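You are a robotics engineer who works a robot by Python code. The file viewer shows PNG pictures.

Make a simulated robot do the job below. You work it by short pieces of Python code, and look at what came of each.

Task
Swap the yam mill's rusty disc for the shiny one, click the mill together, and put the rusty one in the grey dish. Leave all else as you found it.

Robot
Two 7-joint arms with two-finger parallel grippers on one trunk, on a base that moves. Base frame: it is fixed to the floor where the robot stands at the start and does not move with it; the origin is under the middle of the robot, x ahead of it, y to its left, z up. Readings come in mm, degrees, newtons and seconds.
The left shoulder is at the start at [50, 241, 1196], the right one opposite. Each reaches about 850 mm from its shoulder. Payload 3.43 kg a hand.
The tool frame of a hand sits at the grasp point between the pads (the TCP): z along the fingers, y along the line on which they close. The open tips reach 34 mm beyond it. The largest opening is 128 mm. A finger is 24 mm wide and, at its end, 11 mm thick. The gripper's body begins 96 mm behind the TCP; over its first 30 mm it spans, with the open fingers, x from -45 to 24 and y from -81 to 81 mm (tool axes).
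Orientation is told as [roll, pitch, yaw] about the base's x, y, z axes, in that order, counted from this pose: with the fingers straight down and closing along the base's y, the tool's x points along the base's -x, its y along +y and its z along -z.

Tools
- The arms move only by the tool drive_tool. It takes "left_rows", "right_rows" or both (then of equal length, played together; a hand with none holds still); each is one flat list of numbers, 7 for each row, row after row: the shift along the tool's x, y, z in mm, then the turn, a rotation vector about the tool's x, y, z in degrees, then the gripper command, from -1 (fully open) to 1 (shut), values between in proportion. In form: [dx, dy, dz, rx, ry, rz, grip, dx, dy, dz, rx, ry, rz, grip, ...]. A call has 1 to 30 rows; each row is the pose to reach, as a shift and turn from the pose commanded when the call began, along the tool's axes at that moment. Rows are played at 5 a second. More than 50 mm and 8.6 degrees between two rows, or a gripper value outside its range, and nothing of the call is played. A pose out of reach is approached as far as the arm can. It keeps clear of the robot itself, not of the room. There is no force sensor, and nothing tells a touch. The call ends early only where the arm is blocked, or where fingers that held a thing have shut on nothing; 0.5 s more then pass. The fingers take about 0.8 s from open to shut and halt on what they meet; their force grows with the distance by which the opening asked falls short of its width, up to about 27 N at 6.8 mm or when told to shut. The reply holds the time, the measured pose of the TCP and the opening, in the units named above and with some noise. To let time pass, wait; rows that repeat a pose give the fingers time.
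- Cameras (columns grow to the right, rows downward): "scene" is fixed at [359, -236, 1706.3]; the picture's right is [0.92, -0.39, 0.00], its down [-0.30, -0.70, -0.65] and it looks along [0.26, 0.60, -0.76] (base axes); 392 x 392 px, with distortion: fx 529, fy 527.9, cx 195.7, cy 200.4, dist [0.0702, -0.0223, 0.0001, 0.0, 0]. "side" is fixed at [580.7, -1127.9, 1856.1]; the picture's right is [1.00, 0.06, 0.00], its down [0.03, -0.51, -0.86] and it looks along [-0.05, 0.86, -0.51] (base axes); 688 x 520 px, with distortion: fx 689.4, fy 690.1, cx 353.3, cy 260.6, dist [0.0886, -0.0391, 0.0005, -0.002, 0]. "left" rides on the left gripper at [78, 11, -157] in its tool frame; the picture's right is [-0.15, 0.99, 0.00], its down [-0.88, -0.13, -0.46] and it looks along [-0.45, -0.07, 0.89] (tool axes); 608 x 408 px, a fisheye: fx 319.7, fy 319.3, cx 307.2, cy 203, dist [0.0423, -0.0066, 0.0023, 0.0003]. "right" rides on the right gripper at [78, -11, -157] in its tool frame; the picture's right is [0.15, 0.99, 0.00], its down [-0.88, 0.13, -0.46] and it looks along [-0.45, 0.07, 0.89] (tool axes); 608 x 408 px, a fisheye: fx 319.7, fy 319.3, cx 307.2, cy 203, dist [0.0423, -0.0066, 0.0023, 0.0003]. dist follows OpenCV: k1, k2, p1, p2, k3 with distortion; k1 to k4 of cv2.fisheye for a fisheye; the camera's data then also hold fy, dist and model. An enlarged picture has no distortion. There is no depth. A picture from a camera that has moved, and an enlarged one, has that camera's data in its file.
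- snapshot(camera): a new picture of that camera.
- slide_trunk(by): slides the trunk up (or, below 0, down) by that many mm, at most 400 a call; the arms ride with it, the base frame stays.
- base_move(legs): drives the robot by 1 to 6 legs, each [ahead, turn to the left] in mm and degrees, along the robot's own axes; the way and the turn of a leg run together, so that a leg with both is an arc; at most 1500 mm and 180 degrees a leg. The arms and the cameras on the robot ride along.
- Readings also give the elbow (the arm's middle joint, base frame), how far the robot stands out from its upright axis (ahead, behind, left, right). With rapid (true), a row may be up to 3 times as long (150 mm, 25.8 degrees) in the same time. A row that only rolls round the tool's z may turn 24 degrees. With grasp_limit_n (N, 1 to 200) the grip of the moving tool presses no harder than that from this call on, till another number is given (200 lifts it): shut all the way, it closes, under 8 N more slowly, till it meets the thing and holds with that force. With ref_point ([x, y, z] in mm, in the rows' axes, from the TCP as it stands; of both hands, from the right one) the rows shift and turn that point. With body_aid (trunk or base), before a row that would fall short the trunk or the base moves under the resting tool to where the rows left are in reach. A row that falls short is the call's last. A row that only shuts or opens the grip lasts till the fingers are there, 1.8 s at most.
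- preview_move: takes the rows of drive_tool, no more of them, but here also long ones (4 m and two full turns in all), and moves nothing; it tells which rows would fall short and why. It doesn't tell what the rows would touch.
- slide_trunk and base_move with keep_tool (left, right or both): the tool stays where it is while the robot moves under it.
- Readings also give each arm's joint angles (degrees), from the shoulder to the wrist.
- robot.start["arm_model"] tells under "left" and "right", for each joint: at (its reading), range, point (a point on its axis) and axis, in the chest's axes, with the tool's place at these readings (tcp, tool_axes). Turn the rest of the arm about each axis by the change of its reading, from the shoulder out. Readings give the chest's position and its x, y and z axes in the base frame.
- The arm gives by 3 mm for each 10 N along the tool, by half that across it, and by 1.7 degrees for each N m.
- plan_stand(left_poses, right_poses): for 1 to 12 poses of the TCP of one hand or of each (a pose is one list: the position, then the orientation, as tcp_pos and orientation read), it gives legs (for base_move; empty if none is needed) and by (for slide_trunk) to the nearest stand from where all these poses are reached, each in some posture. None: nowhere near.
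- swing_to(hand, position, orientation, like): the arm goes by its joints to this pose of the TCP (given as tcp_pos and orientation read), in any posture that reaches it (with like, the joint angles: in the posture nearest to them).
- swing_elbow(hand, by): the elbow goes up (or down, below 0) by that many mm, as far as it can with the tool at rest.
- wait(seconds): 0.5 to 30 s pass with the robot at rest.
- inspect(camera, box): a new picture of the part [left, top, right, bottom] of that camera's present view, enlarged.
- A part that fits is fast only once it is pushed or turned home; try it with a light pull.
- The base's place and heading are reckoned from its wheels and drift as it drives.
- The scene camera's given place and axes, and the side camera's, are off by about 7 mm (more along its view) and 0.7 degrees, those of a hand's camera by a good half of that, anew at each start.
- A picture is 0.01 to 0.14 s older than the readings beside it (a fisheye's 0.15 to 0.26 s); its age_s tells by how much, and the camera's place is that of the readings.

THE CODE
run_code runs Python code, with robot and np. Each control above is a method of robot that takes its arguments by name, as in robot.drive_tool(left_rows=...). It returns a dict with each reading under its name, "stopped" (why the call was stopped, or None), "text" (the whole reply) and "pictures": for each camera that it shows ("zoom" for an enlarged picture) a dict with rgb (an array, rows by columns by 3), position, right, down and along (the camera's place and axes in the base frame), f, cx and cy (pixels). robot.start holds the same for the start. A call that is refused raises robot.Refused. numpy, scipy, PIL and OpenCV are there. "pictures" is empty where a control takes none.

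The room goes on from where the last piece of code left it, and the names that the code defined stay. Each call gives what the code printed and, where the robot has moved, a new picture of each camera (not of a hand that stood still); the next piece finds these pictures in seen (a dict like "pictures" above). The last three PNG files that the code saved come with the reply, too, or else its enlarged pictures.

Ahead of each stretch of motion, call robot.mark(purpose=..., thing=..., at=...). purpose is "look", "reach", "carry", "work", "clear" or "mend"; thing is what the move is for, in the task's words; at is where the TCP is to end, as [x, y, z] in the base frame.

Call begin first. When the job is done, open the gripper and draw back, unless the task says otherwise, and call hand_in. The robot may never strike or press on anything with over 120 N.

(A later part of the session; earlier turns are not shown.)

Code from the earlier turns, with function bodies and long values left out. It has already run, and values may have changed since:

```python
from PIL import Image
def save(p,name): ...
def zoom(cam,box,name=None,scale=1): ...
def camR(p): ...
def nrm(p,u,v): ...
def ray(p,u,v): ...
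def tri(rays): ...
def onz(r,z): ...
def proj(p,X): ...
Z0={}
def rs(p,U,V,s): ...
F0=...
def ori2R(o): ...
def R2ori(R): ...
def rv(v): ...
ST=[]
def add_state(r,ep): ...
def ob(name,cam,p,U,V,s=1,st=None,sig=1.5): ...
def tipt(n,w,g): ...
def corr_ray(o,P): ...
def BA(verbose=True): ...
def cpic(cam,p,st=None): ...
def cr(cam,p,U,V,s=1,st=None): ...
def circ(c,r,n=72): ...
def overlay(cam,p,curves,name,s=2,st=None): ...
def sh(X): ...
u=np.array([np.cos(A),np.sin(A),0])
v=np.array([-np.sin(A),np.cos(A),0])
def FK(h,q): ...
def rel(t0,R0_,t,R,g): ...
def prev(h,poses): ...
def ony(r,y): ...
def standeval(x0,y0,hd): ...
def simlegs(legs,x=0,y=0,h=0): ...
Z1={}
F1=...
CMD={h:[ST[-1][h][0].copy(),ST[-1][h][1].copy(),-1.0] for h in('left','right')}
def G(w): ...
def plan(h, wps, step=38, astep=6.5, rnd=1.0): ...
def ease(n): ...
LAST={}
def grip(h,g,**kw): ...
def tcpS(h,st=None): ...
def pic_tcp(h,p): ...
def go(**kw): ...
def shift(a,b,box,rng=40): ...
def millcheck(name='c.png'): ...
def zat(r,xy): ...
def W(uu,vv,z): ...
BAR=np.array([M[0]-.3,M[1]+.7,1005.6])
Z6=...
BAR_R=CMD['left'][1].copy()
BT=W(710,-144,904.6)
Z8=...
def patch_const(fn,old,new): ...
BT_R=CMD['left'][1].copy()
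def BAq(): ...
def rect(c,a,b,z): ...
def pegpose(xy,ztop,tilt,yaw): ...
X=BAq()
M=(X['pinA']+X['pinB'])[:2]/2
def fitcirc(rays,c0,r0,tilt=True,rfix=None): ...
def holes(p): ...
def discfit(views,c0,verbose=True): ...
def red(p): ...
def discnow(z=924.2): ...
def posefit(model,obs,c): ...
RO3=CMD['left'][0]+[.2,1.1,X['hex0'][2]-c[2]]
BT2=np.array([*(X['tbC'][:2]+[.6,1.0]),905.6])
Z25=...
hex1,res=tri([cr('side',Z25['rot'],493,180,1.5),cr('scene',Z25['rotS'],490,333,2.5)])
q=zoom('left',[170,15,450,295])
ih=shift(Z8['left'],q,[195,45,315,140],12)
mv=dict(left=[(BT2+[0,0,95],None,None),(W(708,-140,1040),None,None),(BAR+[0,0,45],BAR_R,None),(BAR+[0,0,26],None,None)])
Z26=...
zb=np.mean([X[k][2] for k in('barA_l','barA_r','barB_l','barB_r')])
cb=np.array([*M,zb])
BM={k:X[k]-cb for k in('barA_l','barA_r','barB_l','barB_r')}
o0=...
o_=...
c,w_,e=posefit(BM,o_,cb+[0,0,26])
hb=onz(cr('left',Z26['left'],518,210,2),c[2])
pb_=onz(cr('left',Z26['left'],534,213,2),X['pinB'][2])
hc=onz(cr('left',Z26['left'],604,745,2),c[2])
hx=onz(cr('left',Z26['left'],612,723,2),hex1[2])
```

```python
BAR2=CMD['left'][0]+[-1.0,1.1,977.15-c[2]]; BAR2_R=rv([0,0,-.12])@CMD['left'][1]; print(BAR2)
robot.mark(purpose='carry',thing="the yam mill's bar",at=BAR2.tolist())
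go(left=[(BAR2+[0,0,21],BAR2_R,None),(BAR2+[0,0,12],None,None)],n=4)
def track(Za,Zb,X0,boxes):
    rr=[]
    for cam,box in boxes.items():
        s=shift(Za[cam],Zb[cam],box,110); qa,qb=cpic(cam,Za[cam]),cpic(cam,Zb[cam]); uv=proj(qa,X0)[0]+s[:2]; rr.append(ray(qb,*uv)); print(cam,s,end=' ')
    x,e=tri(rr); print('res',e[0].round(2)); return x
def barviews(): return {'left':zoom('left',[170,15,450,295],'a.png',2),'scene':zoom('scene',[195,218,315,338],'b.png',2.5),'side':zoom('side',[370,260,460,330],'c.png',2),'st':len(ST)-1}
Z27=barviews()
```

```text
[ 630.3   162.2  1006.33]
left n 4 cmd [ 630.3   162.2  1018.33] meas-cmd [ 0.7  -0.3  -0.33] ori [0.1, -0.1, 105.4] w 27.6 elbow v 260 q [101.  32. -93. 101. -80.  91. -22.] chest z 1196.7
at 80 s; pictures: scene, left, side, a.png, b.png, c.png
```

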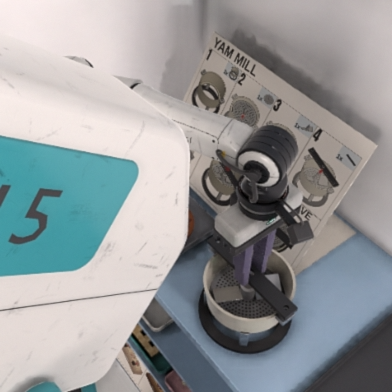

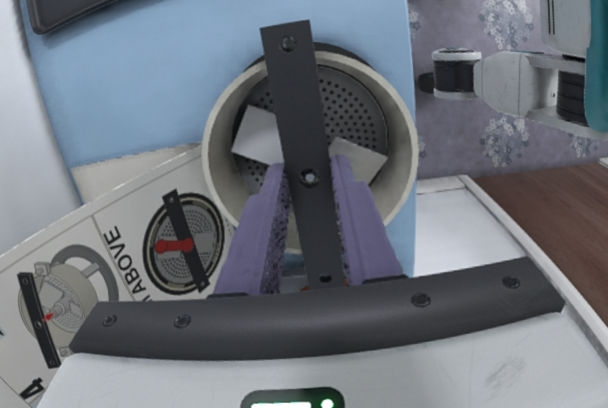

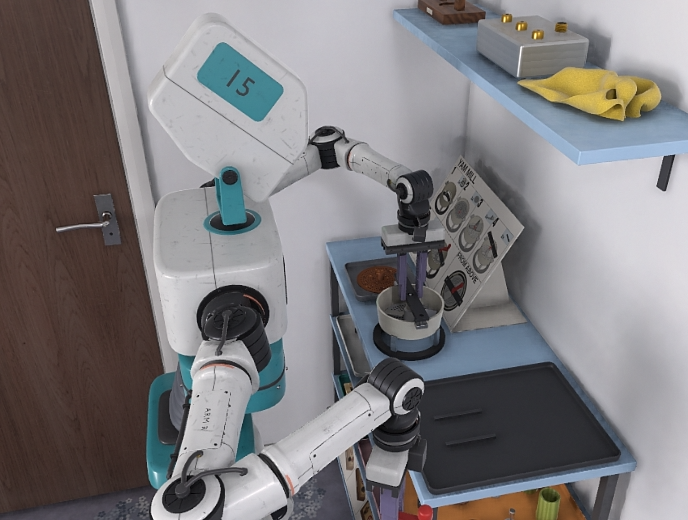

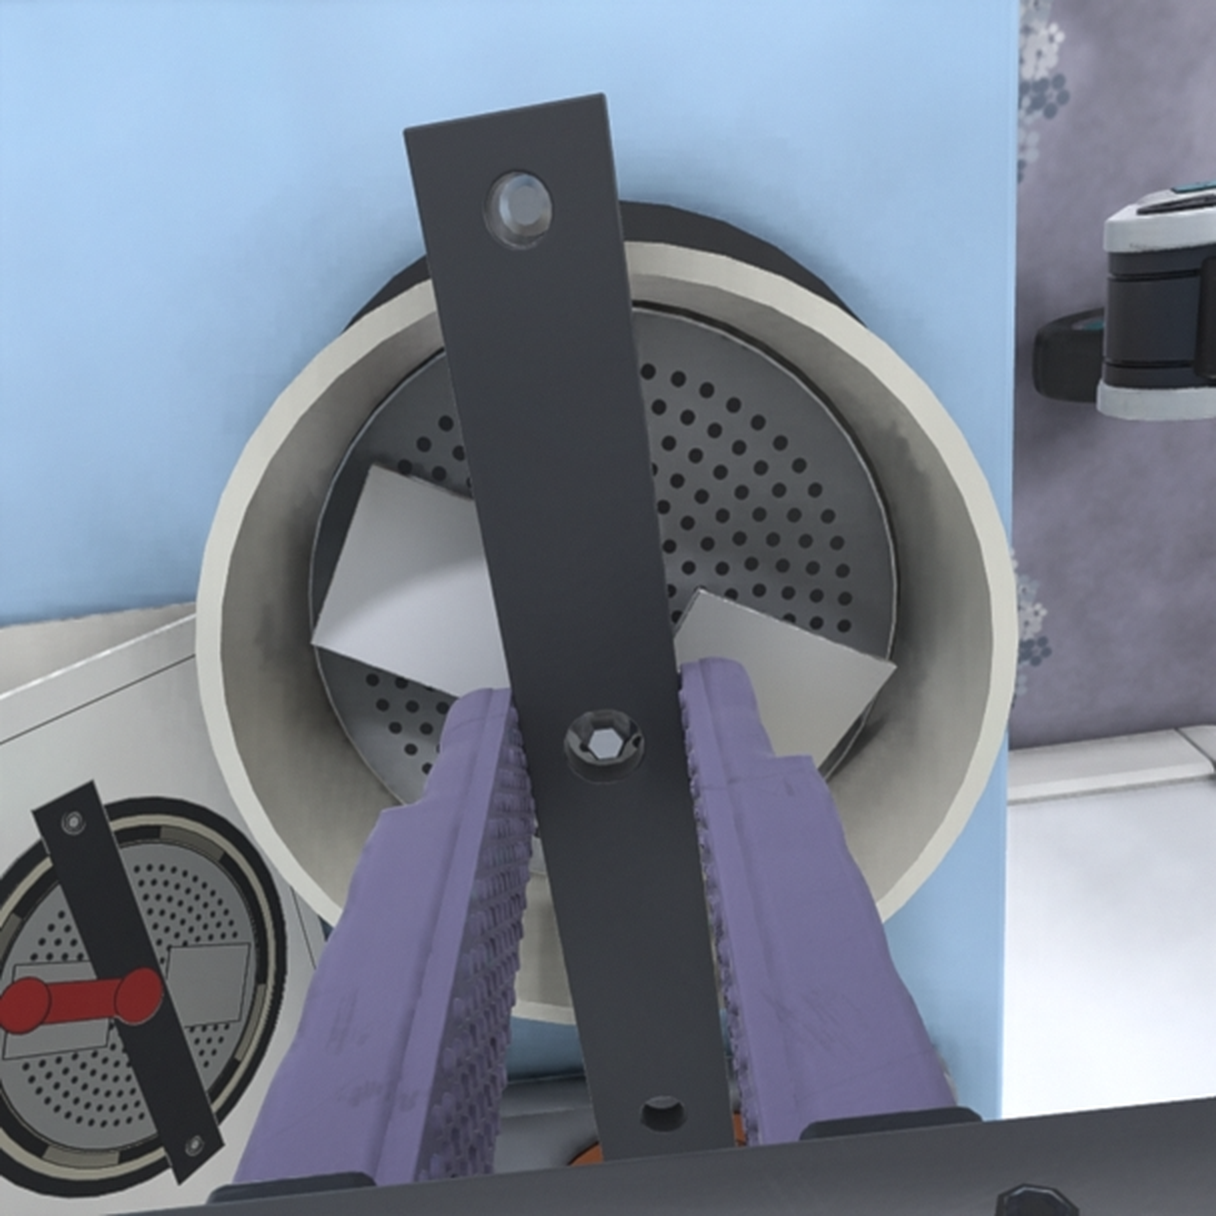

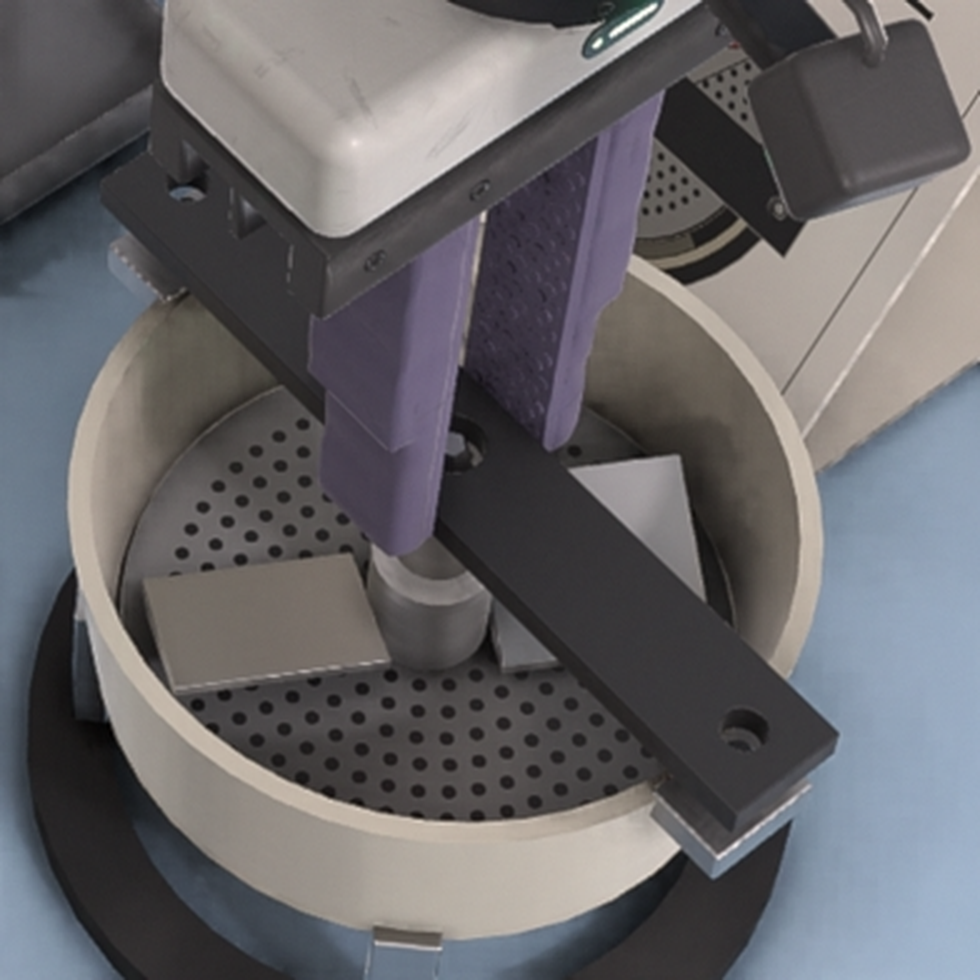

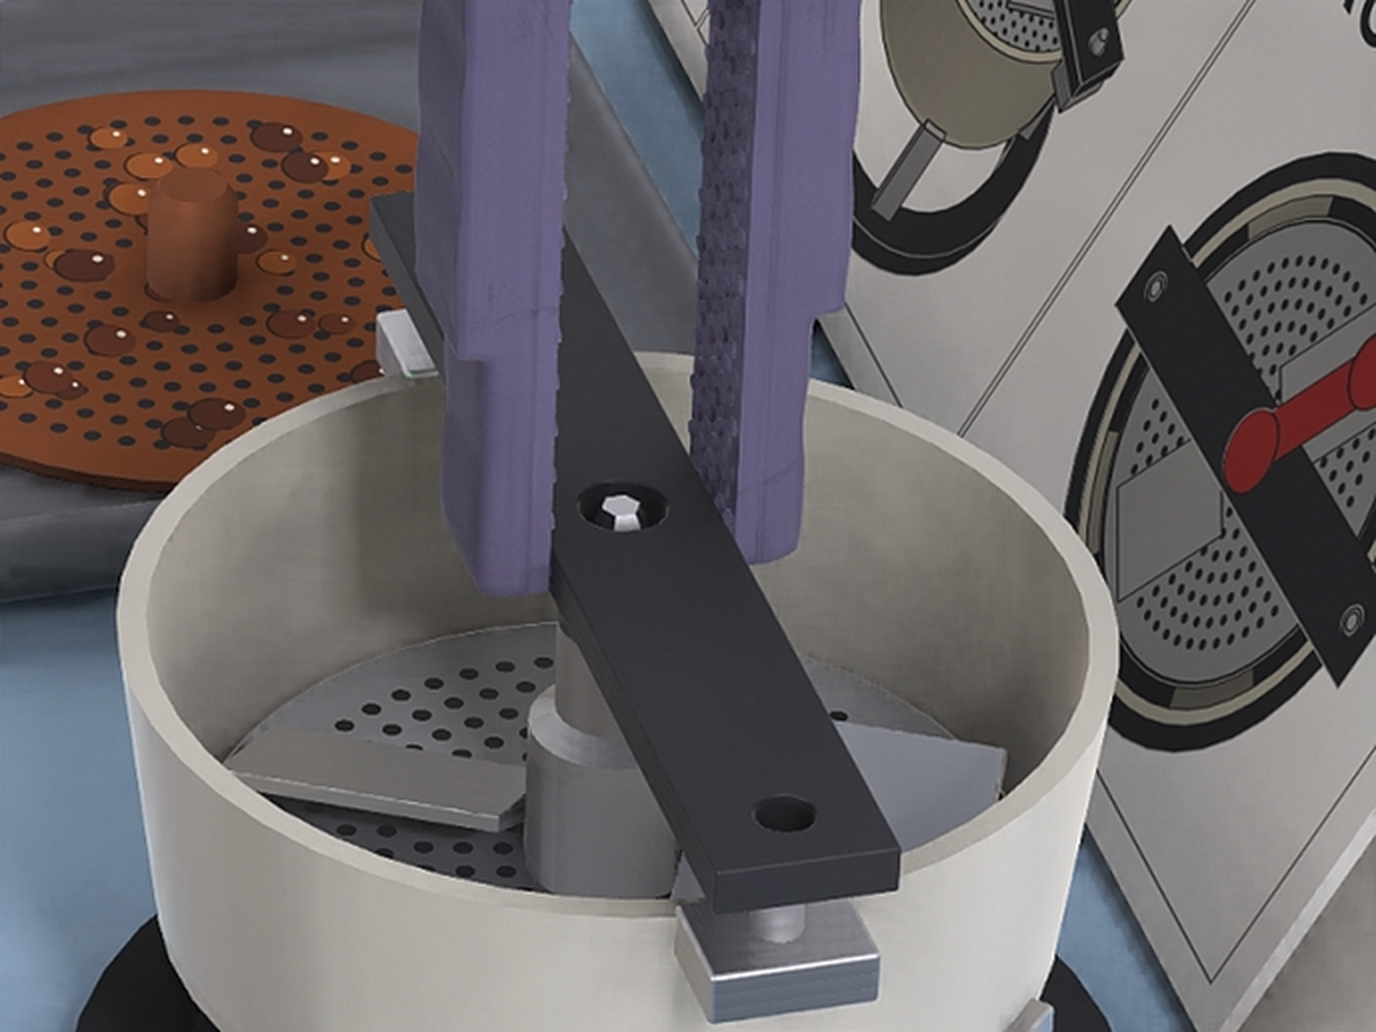

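```python
BAR2=BAR2+[-.1,-.3,0]
robot.mark(purpose='work',thing="the yam mill's bar",at=BAR2.tolist())
go(left=[(BAR2-[0,0,6.5],None,None)],n=8)
def barcheck():
    Z={'left':zoom('left',[170,15,450,295],'a.png',1.5),'scene':zoom('scene',[195,228,305,338],'b.png',2.5),'side':zoom('side',[375,265,455,330],'c.png',1.5)}
    print('vs first seat, px (0.27 mm): end B',shift(Z6['side'],Z['side'],[415,425,460,470],12),'end A',shift(Z6['side'],Z['side'],[165,96,192,122],12),'scene B',shift(Z6['scene'],Z['scene'],[335,280,368,315],10),'scene A',shift(Z6['scene'],Z['scene'],[38,48,62,70],10))
    print('in hand',shift(Z27['left'],Z['left'],[195,40,315,80],12)); return Z
Z28=barcheck()
```

```text
left n 8 cmd [630.2  161.9  999.83] meas-cmd [ 0.1  -1.4  14.07] ori [-0.6, -0.3, 105.5] w 27.6 elbow v 255 q [100.  32. -93. 101. -82.  90. -21.] chest z 1194.9
vs first seat, px (0.27 mm): end B [  2.   -12.     0.96] end A [-12.     7.     0.17] scene B [ 2.77 -4.7   0.99] scene A [ 5.28 -6.96  0.41]
in hand [0.65 0.27 0.99]
at 82 s; pictures: scene, left, side, a.png, b.png, c.png
```

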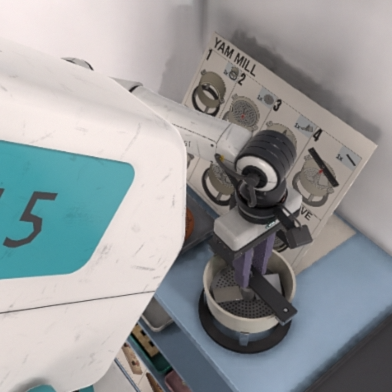

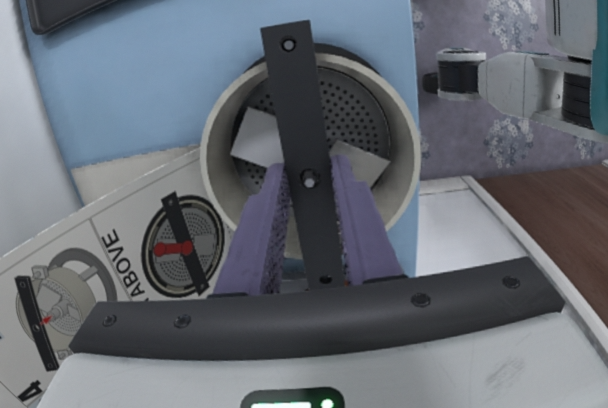

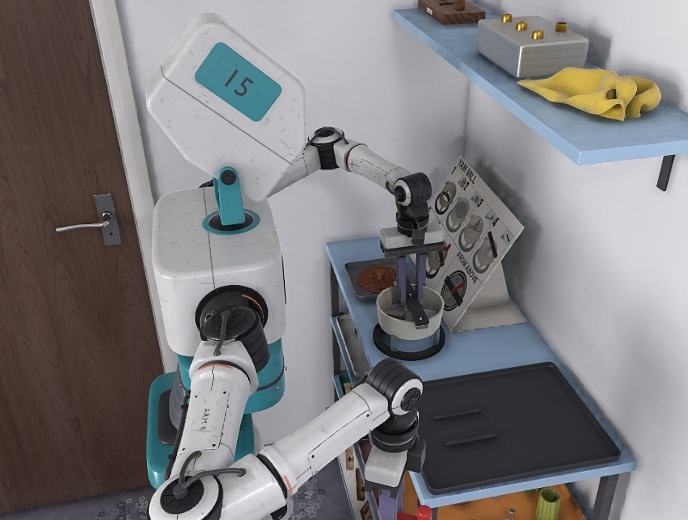

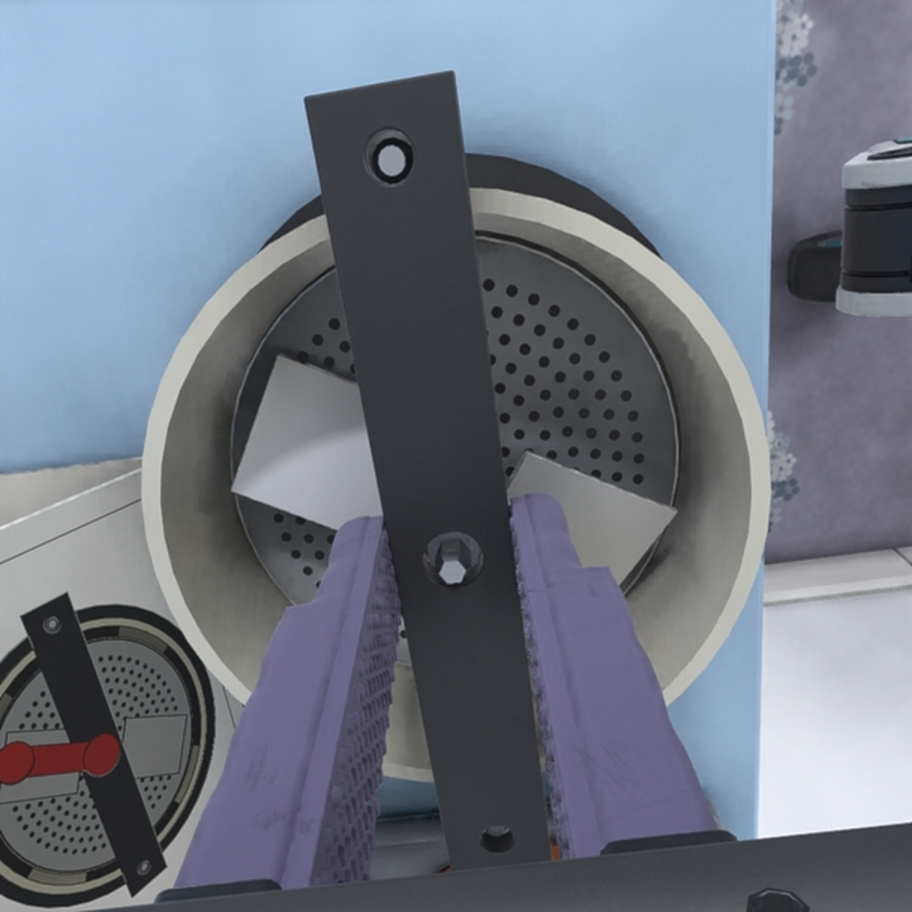

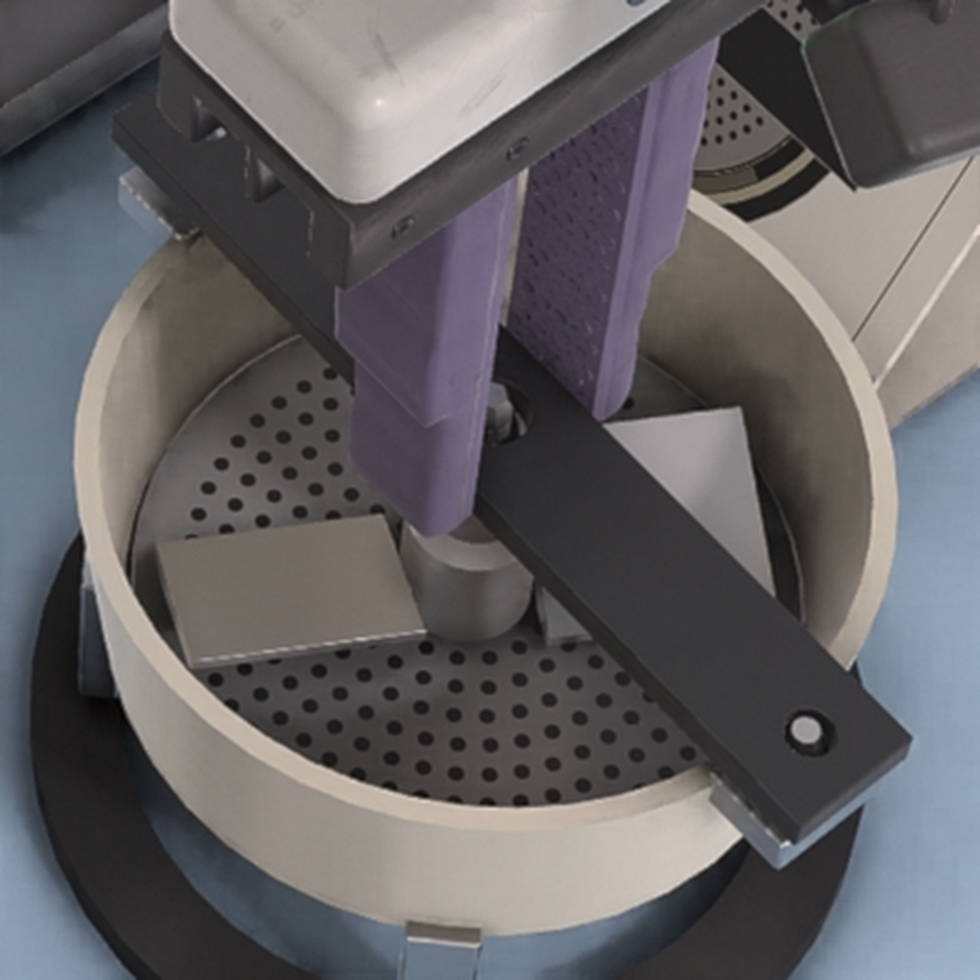

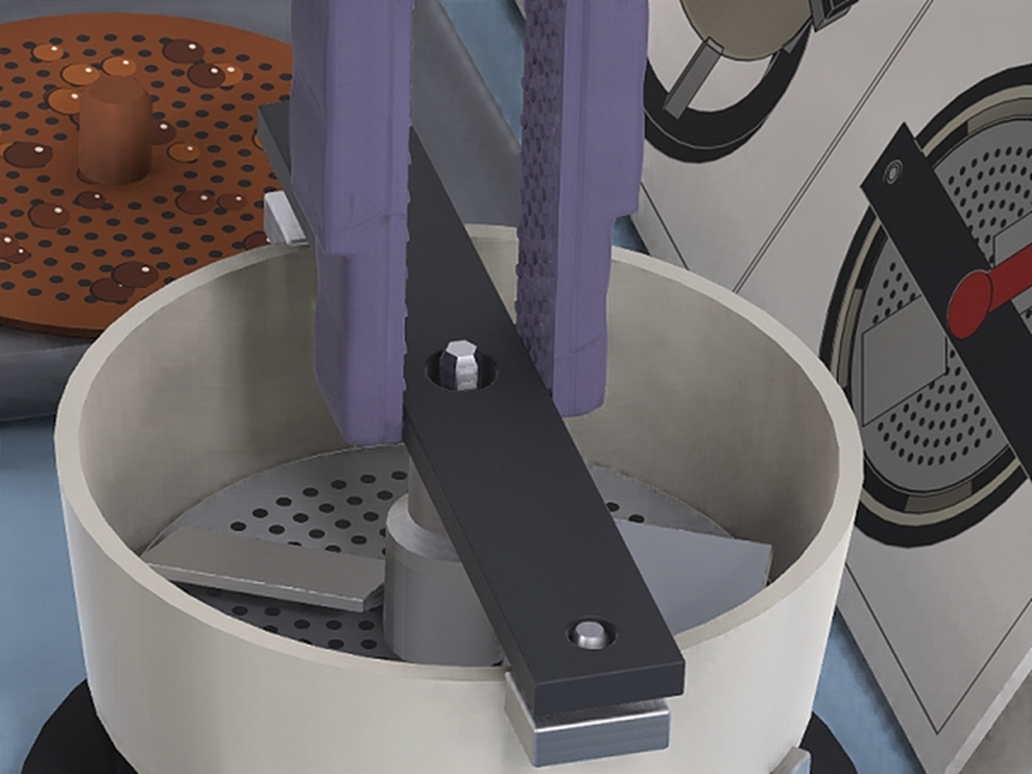

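```python
print(LAST['r']['text'])
o_=[(k,cr('side',Z28['side'],*q,1.5)) for k,q in dict(barA_l=(258,105),barB_l=(536,684),barB_r=(685,660),B=(593,633),C=(461,372)).items()]
o_+=[(k,cr('scene',Z28['scene'],*q,2.5)) for k,q in dict(barA_l=(113,117),barB_l=(797,823),barB_r=(912,737),B=(810,733)).items()]
c,w_,e=posefit(BM,o_,cb+[0,0,8]); print(c,w_,e)
for k,n in(('A','pinA'),('B','pinB')): print(k,'hole bottom - pin top (u,v,z)',sh((c+rv(w_)@(BM[k]-[0,0,7]))-X[n]))
print('C',sh(c+rv(w_)@[0,0,-7]-hex1+[0,0,10.3]))
a=zoom('left',[305,258,345,298]); b=zoom('left',[290,160,330,200]); Image.fromarray(np.clip(np.hstack([a['rgb'],b['rgb']]).astype(int)*1.7,0,255).astype(np.uint8)).save('a.png')
zoom('scene',[203,230,238,265],'b.png',2); zoom('side',[388,272,418,295],'c.png',1.3);
```

```text
clock: 82.0
left_tcp_pos: [630.3, 160.5, 1013.9]
left_orientation: [-0.6, -0.3, 105.5]
left_width: 27.6
left_joint angles: [100.4, 31.5, -93.3, 101.3, -81.5, 90.4, -20.9]
left_elbow: [439.4, 388.6, 1246.1]
right_tcp_pos: [590.8, -413.5, 988.3]
right_orientation: [-0.1, -0.2, -15.1]
right_width: 22.8
right_joint angles: [99.3, 107.6, -90.8, 133.9, -86.6, 97.8, -122.6]
right_elbow: [358.2, -599.4, 1181.6]
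left joints allow a turn about the tool's z of: [150.0, -190.0]
trunk travel left (down, up): [-367.0, 34.0]
robot x, y, heading: [235.4, -69.9, 16.0]
stands out: [508.0, 280.0, 445.0, 602.0]
chest position: [232.8, -69.3, 1194.9]
chest axes: [[0.9619, 0.2735, 0.0023], [-0.2735, 0.9619, 0.0003], [-0.0021, -0.0009, 1.0]]
[631.39 159.59 985.73] [2.36 0.04 0.25] 0.2483921712672708
A hole bottom - pin top (u,v,z) [-0.44 -0.7  -0.59]
B hole bottom - pin top (u,v,z) [ 0.3  -0.57 -7.08]
C [-0.21 -1.4  -0.59]
at 82 s; pictures: a.png, b.png, c.png
```

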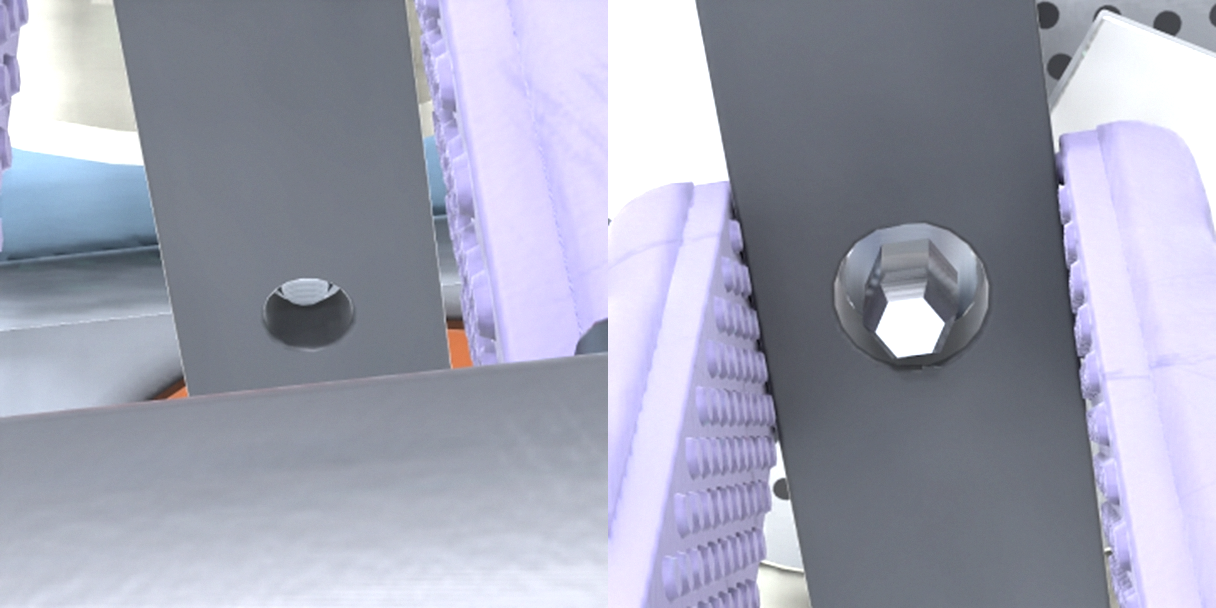

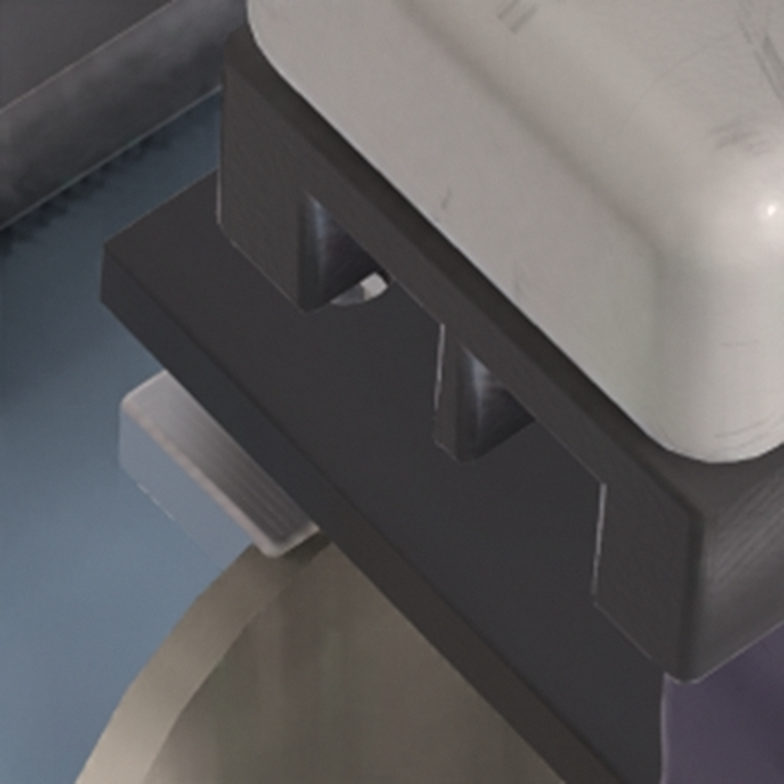

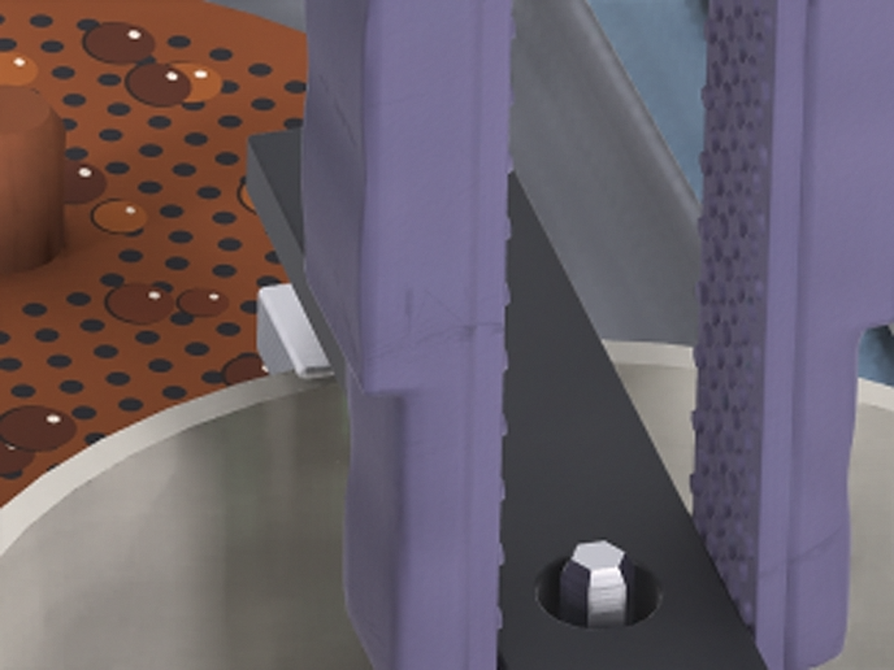

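```python
q=zoom('left',[170,15,450,295])
for nm,b in dict(A=[310,540,355,572],C=[278,348,326,396],Bl=[192,55,222,85],Br=[285,38,315,68]).items(): print(nm,shift(Z27['left'],Z28['left'],b,14),shift(Z27['left'],q,b,14))
Image.fromarray(np.hstack([Z27['left']['rgb'][:,150:450],q['rgb'][:,150:450]])).resize((1200,1216),Image.LANCZOS).save('a.png')
s2=zoom('scene',[195,218,315,338]); Image.fromarray(np.hstack([Z27['scene']['rgb'],s2['rgb']])).resize((1568,784),Image.LANCZOS).save('b.png')
s3=zoom('side',[370,260,460,330]); Image.fromarray(np.hstack([Z27['side']['rgb'][:,130:530],s3['rgb'][:,130:530]])).resize((1600,1032),Image.LANCZOS).save('c.png')
print(q['age_s'],q['f'],pic_tcp('left',q),pic_tcp('left',Z27['left']))
```

```text
A [0.16 2.78 0.95] [0.17 2.78 0.96]
C [-1.09  9.17  0.79] [-1.1   9.17  0.79]
Bl [0.97 0.24 1.  ] [0.97 0.24 1.  ]
Br [0.25 0.43 0.99] [0.26 0.44 0.99]
0.23 581.8 (array([ 631.21,  160.84, 1012.47]), array([ -0.73,  -0.3 , 105.47])) (array([ 630.93,  162.32, 1017.09]), array([ -0.06,  -0.06, 105.38]))
at 82 s; pictures: a.png, b.png, c.png
```

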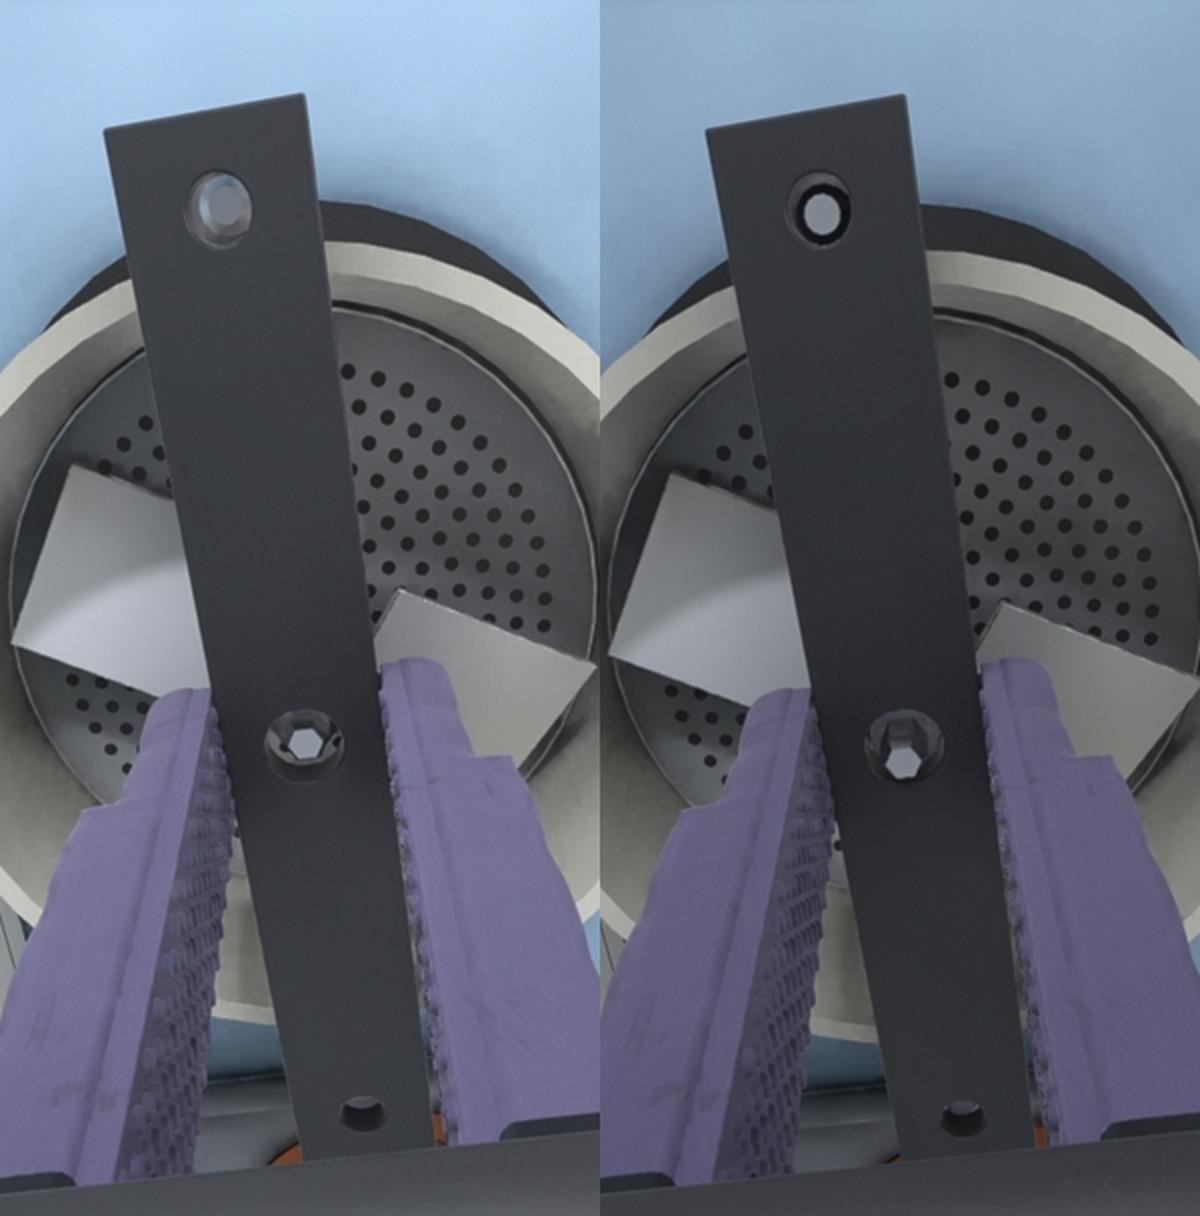

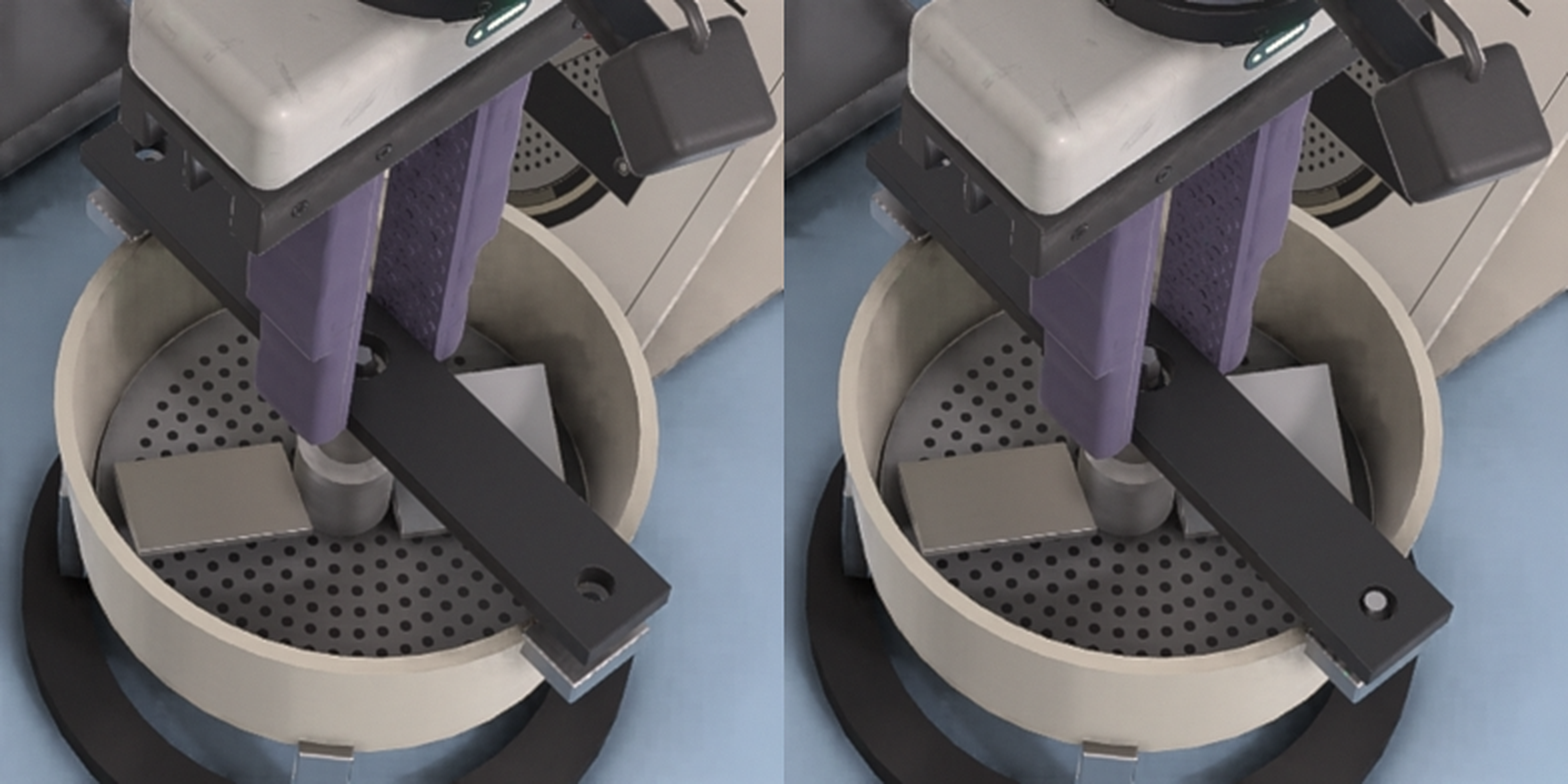

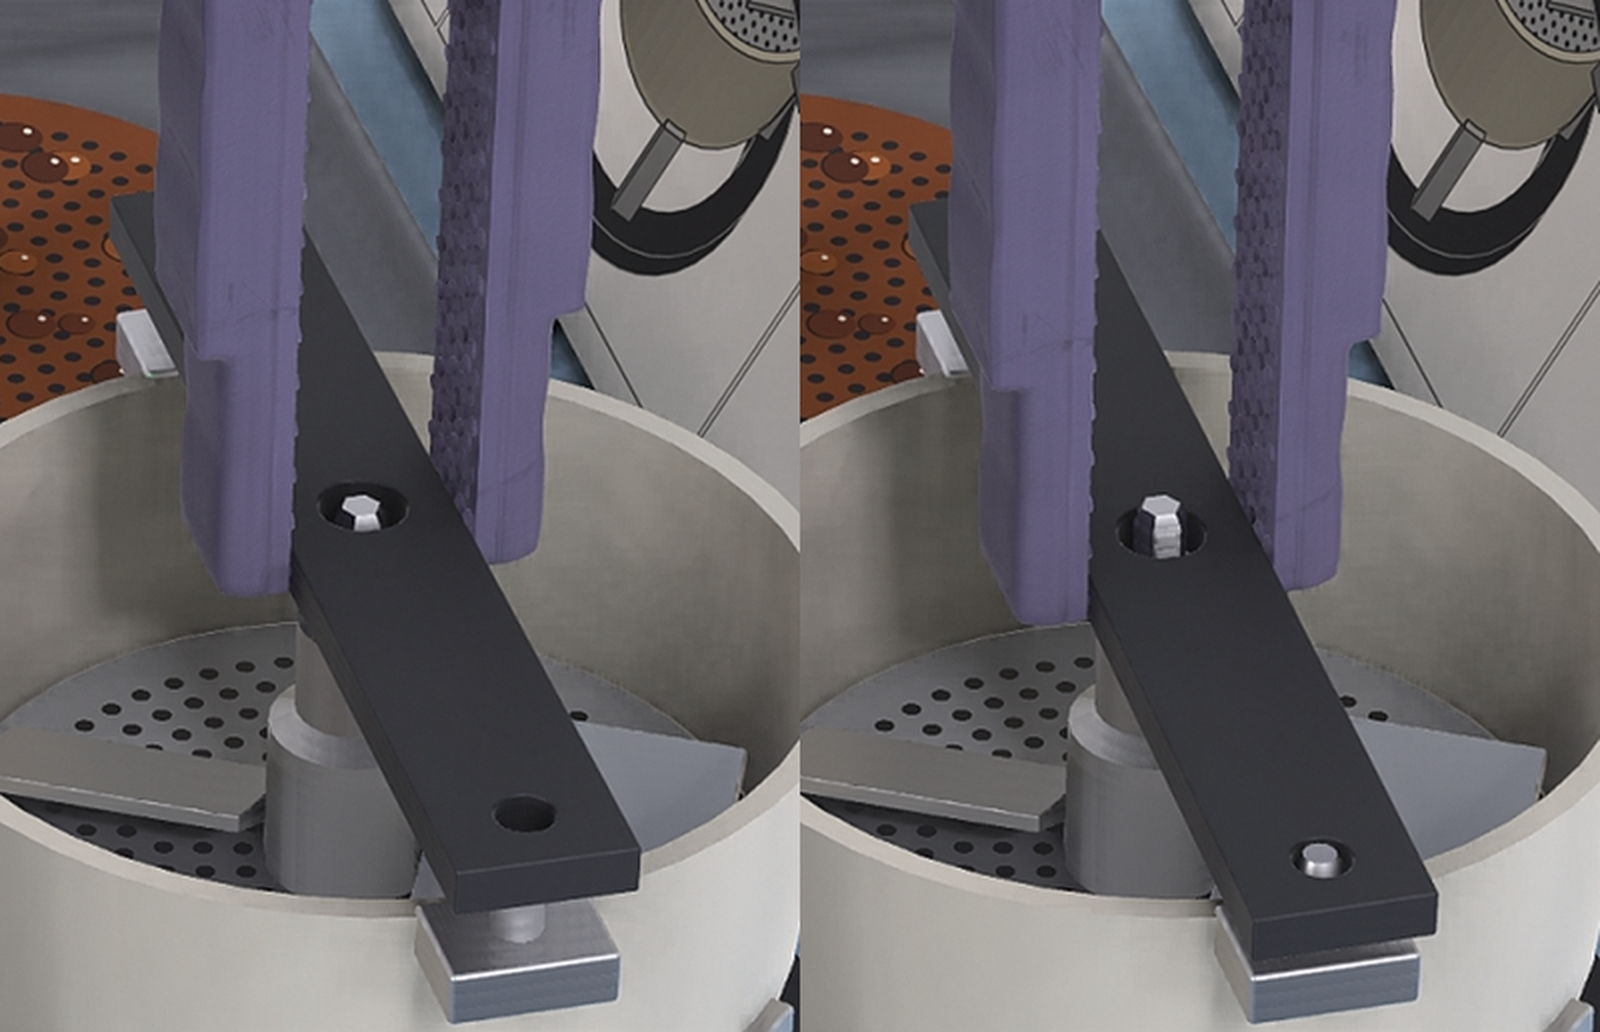

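```python
BAR3=BAR2+1.2*v+.2*u
robot.mark(purpose='mend',thing="the yam mill's bar",at=(BAR3+[0,0,11]).tolist())
go(left=[(BAR2+[0,0,8],None,None),(BAR3+[0,0,11],None,None)],n=2)
Z29=barviews()
for nm,b in dict(A=[310,540,355,572],Bl=[192,55,222,85],Br=[285,38,315,68]).items(): print(nm,shift(Z27['left'],Z29['left'],b,24))
```

```text
left n 2 cmd [ 630.06  163.11 1017.33] meas-cmd [-0.46 -1.01 -3.23] ori [0.1, -0.1, 105.5] w 27.4 elbow v 260 q [100.  32. -93. 101. -81.  91. -21.] chest z 1194.8
A [0.03 6.81 0.91]
Bl [2.27 0.81 1.  ]
Br [0.51 1.27 0.99]
at 83 s; pictures: scene, side, a.png, b.png, c.png
```

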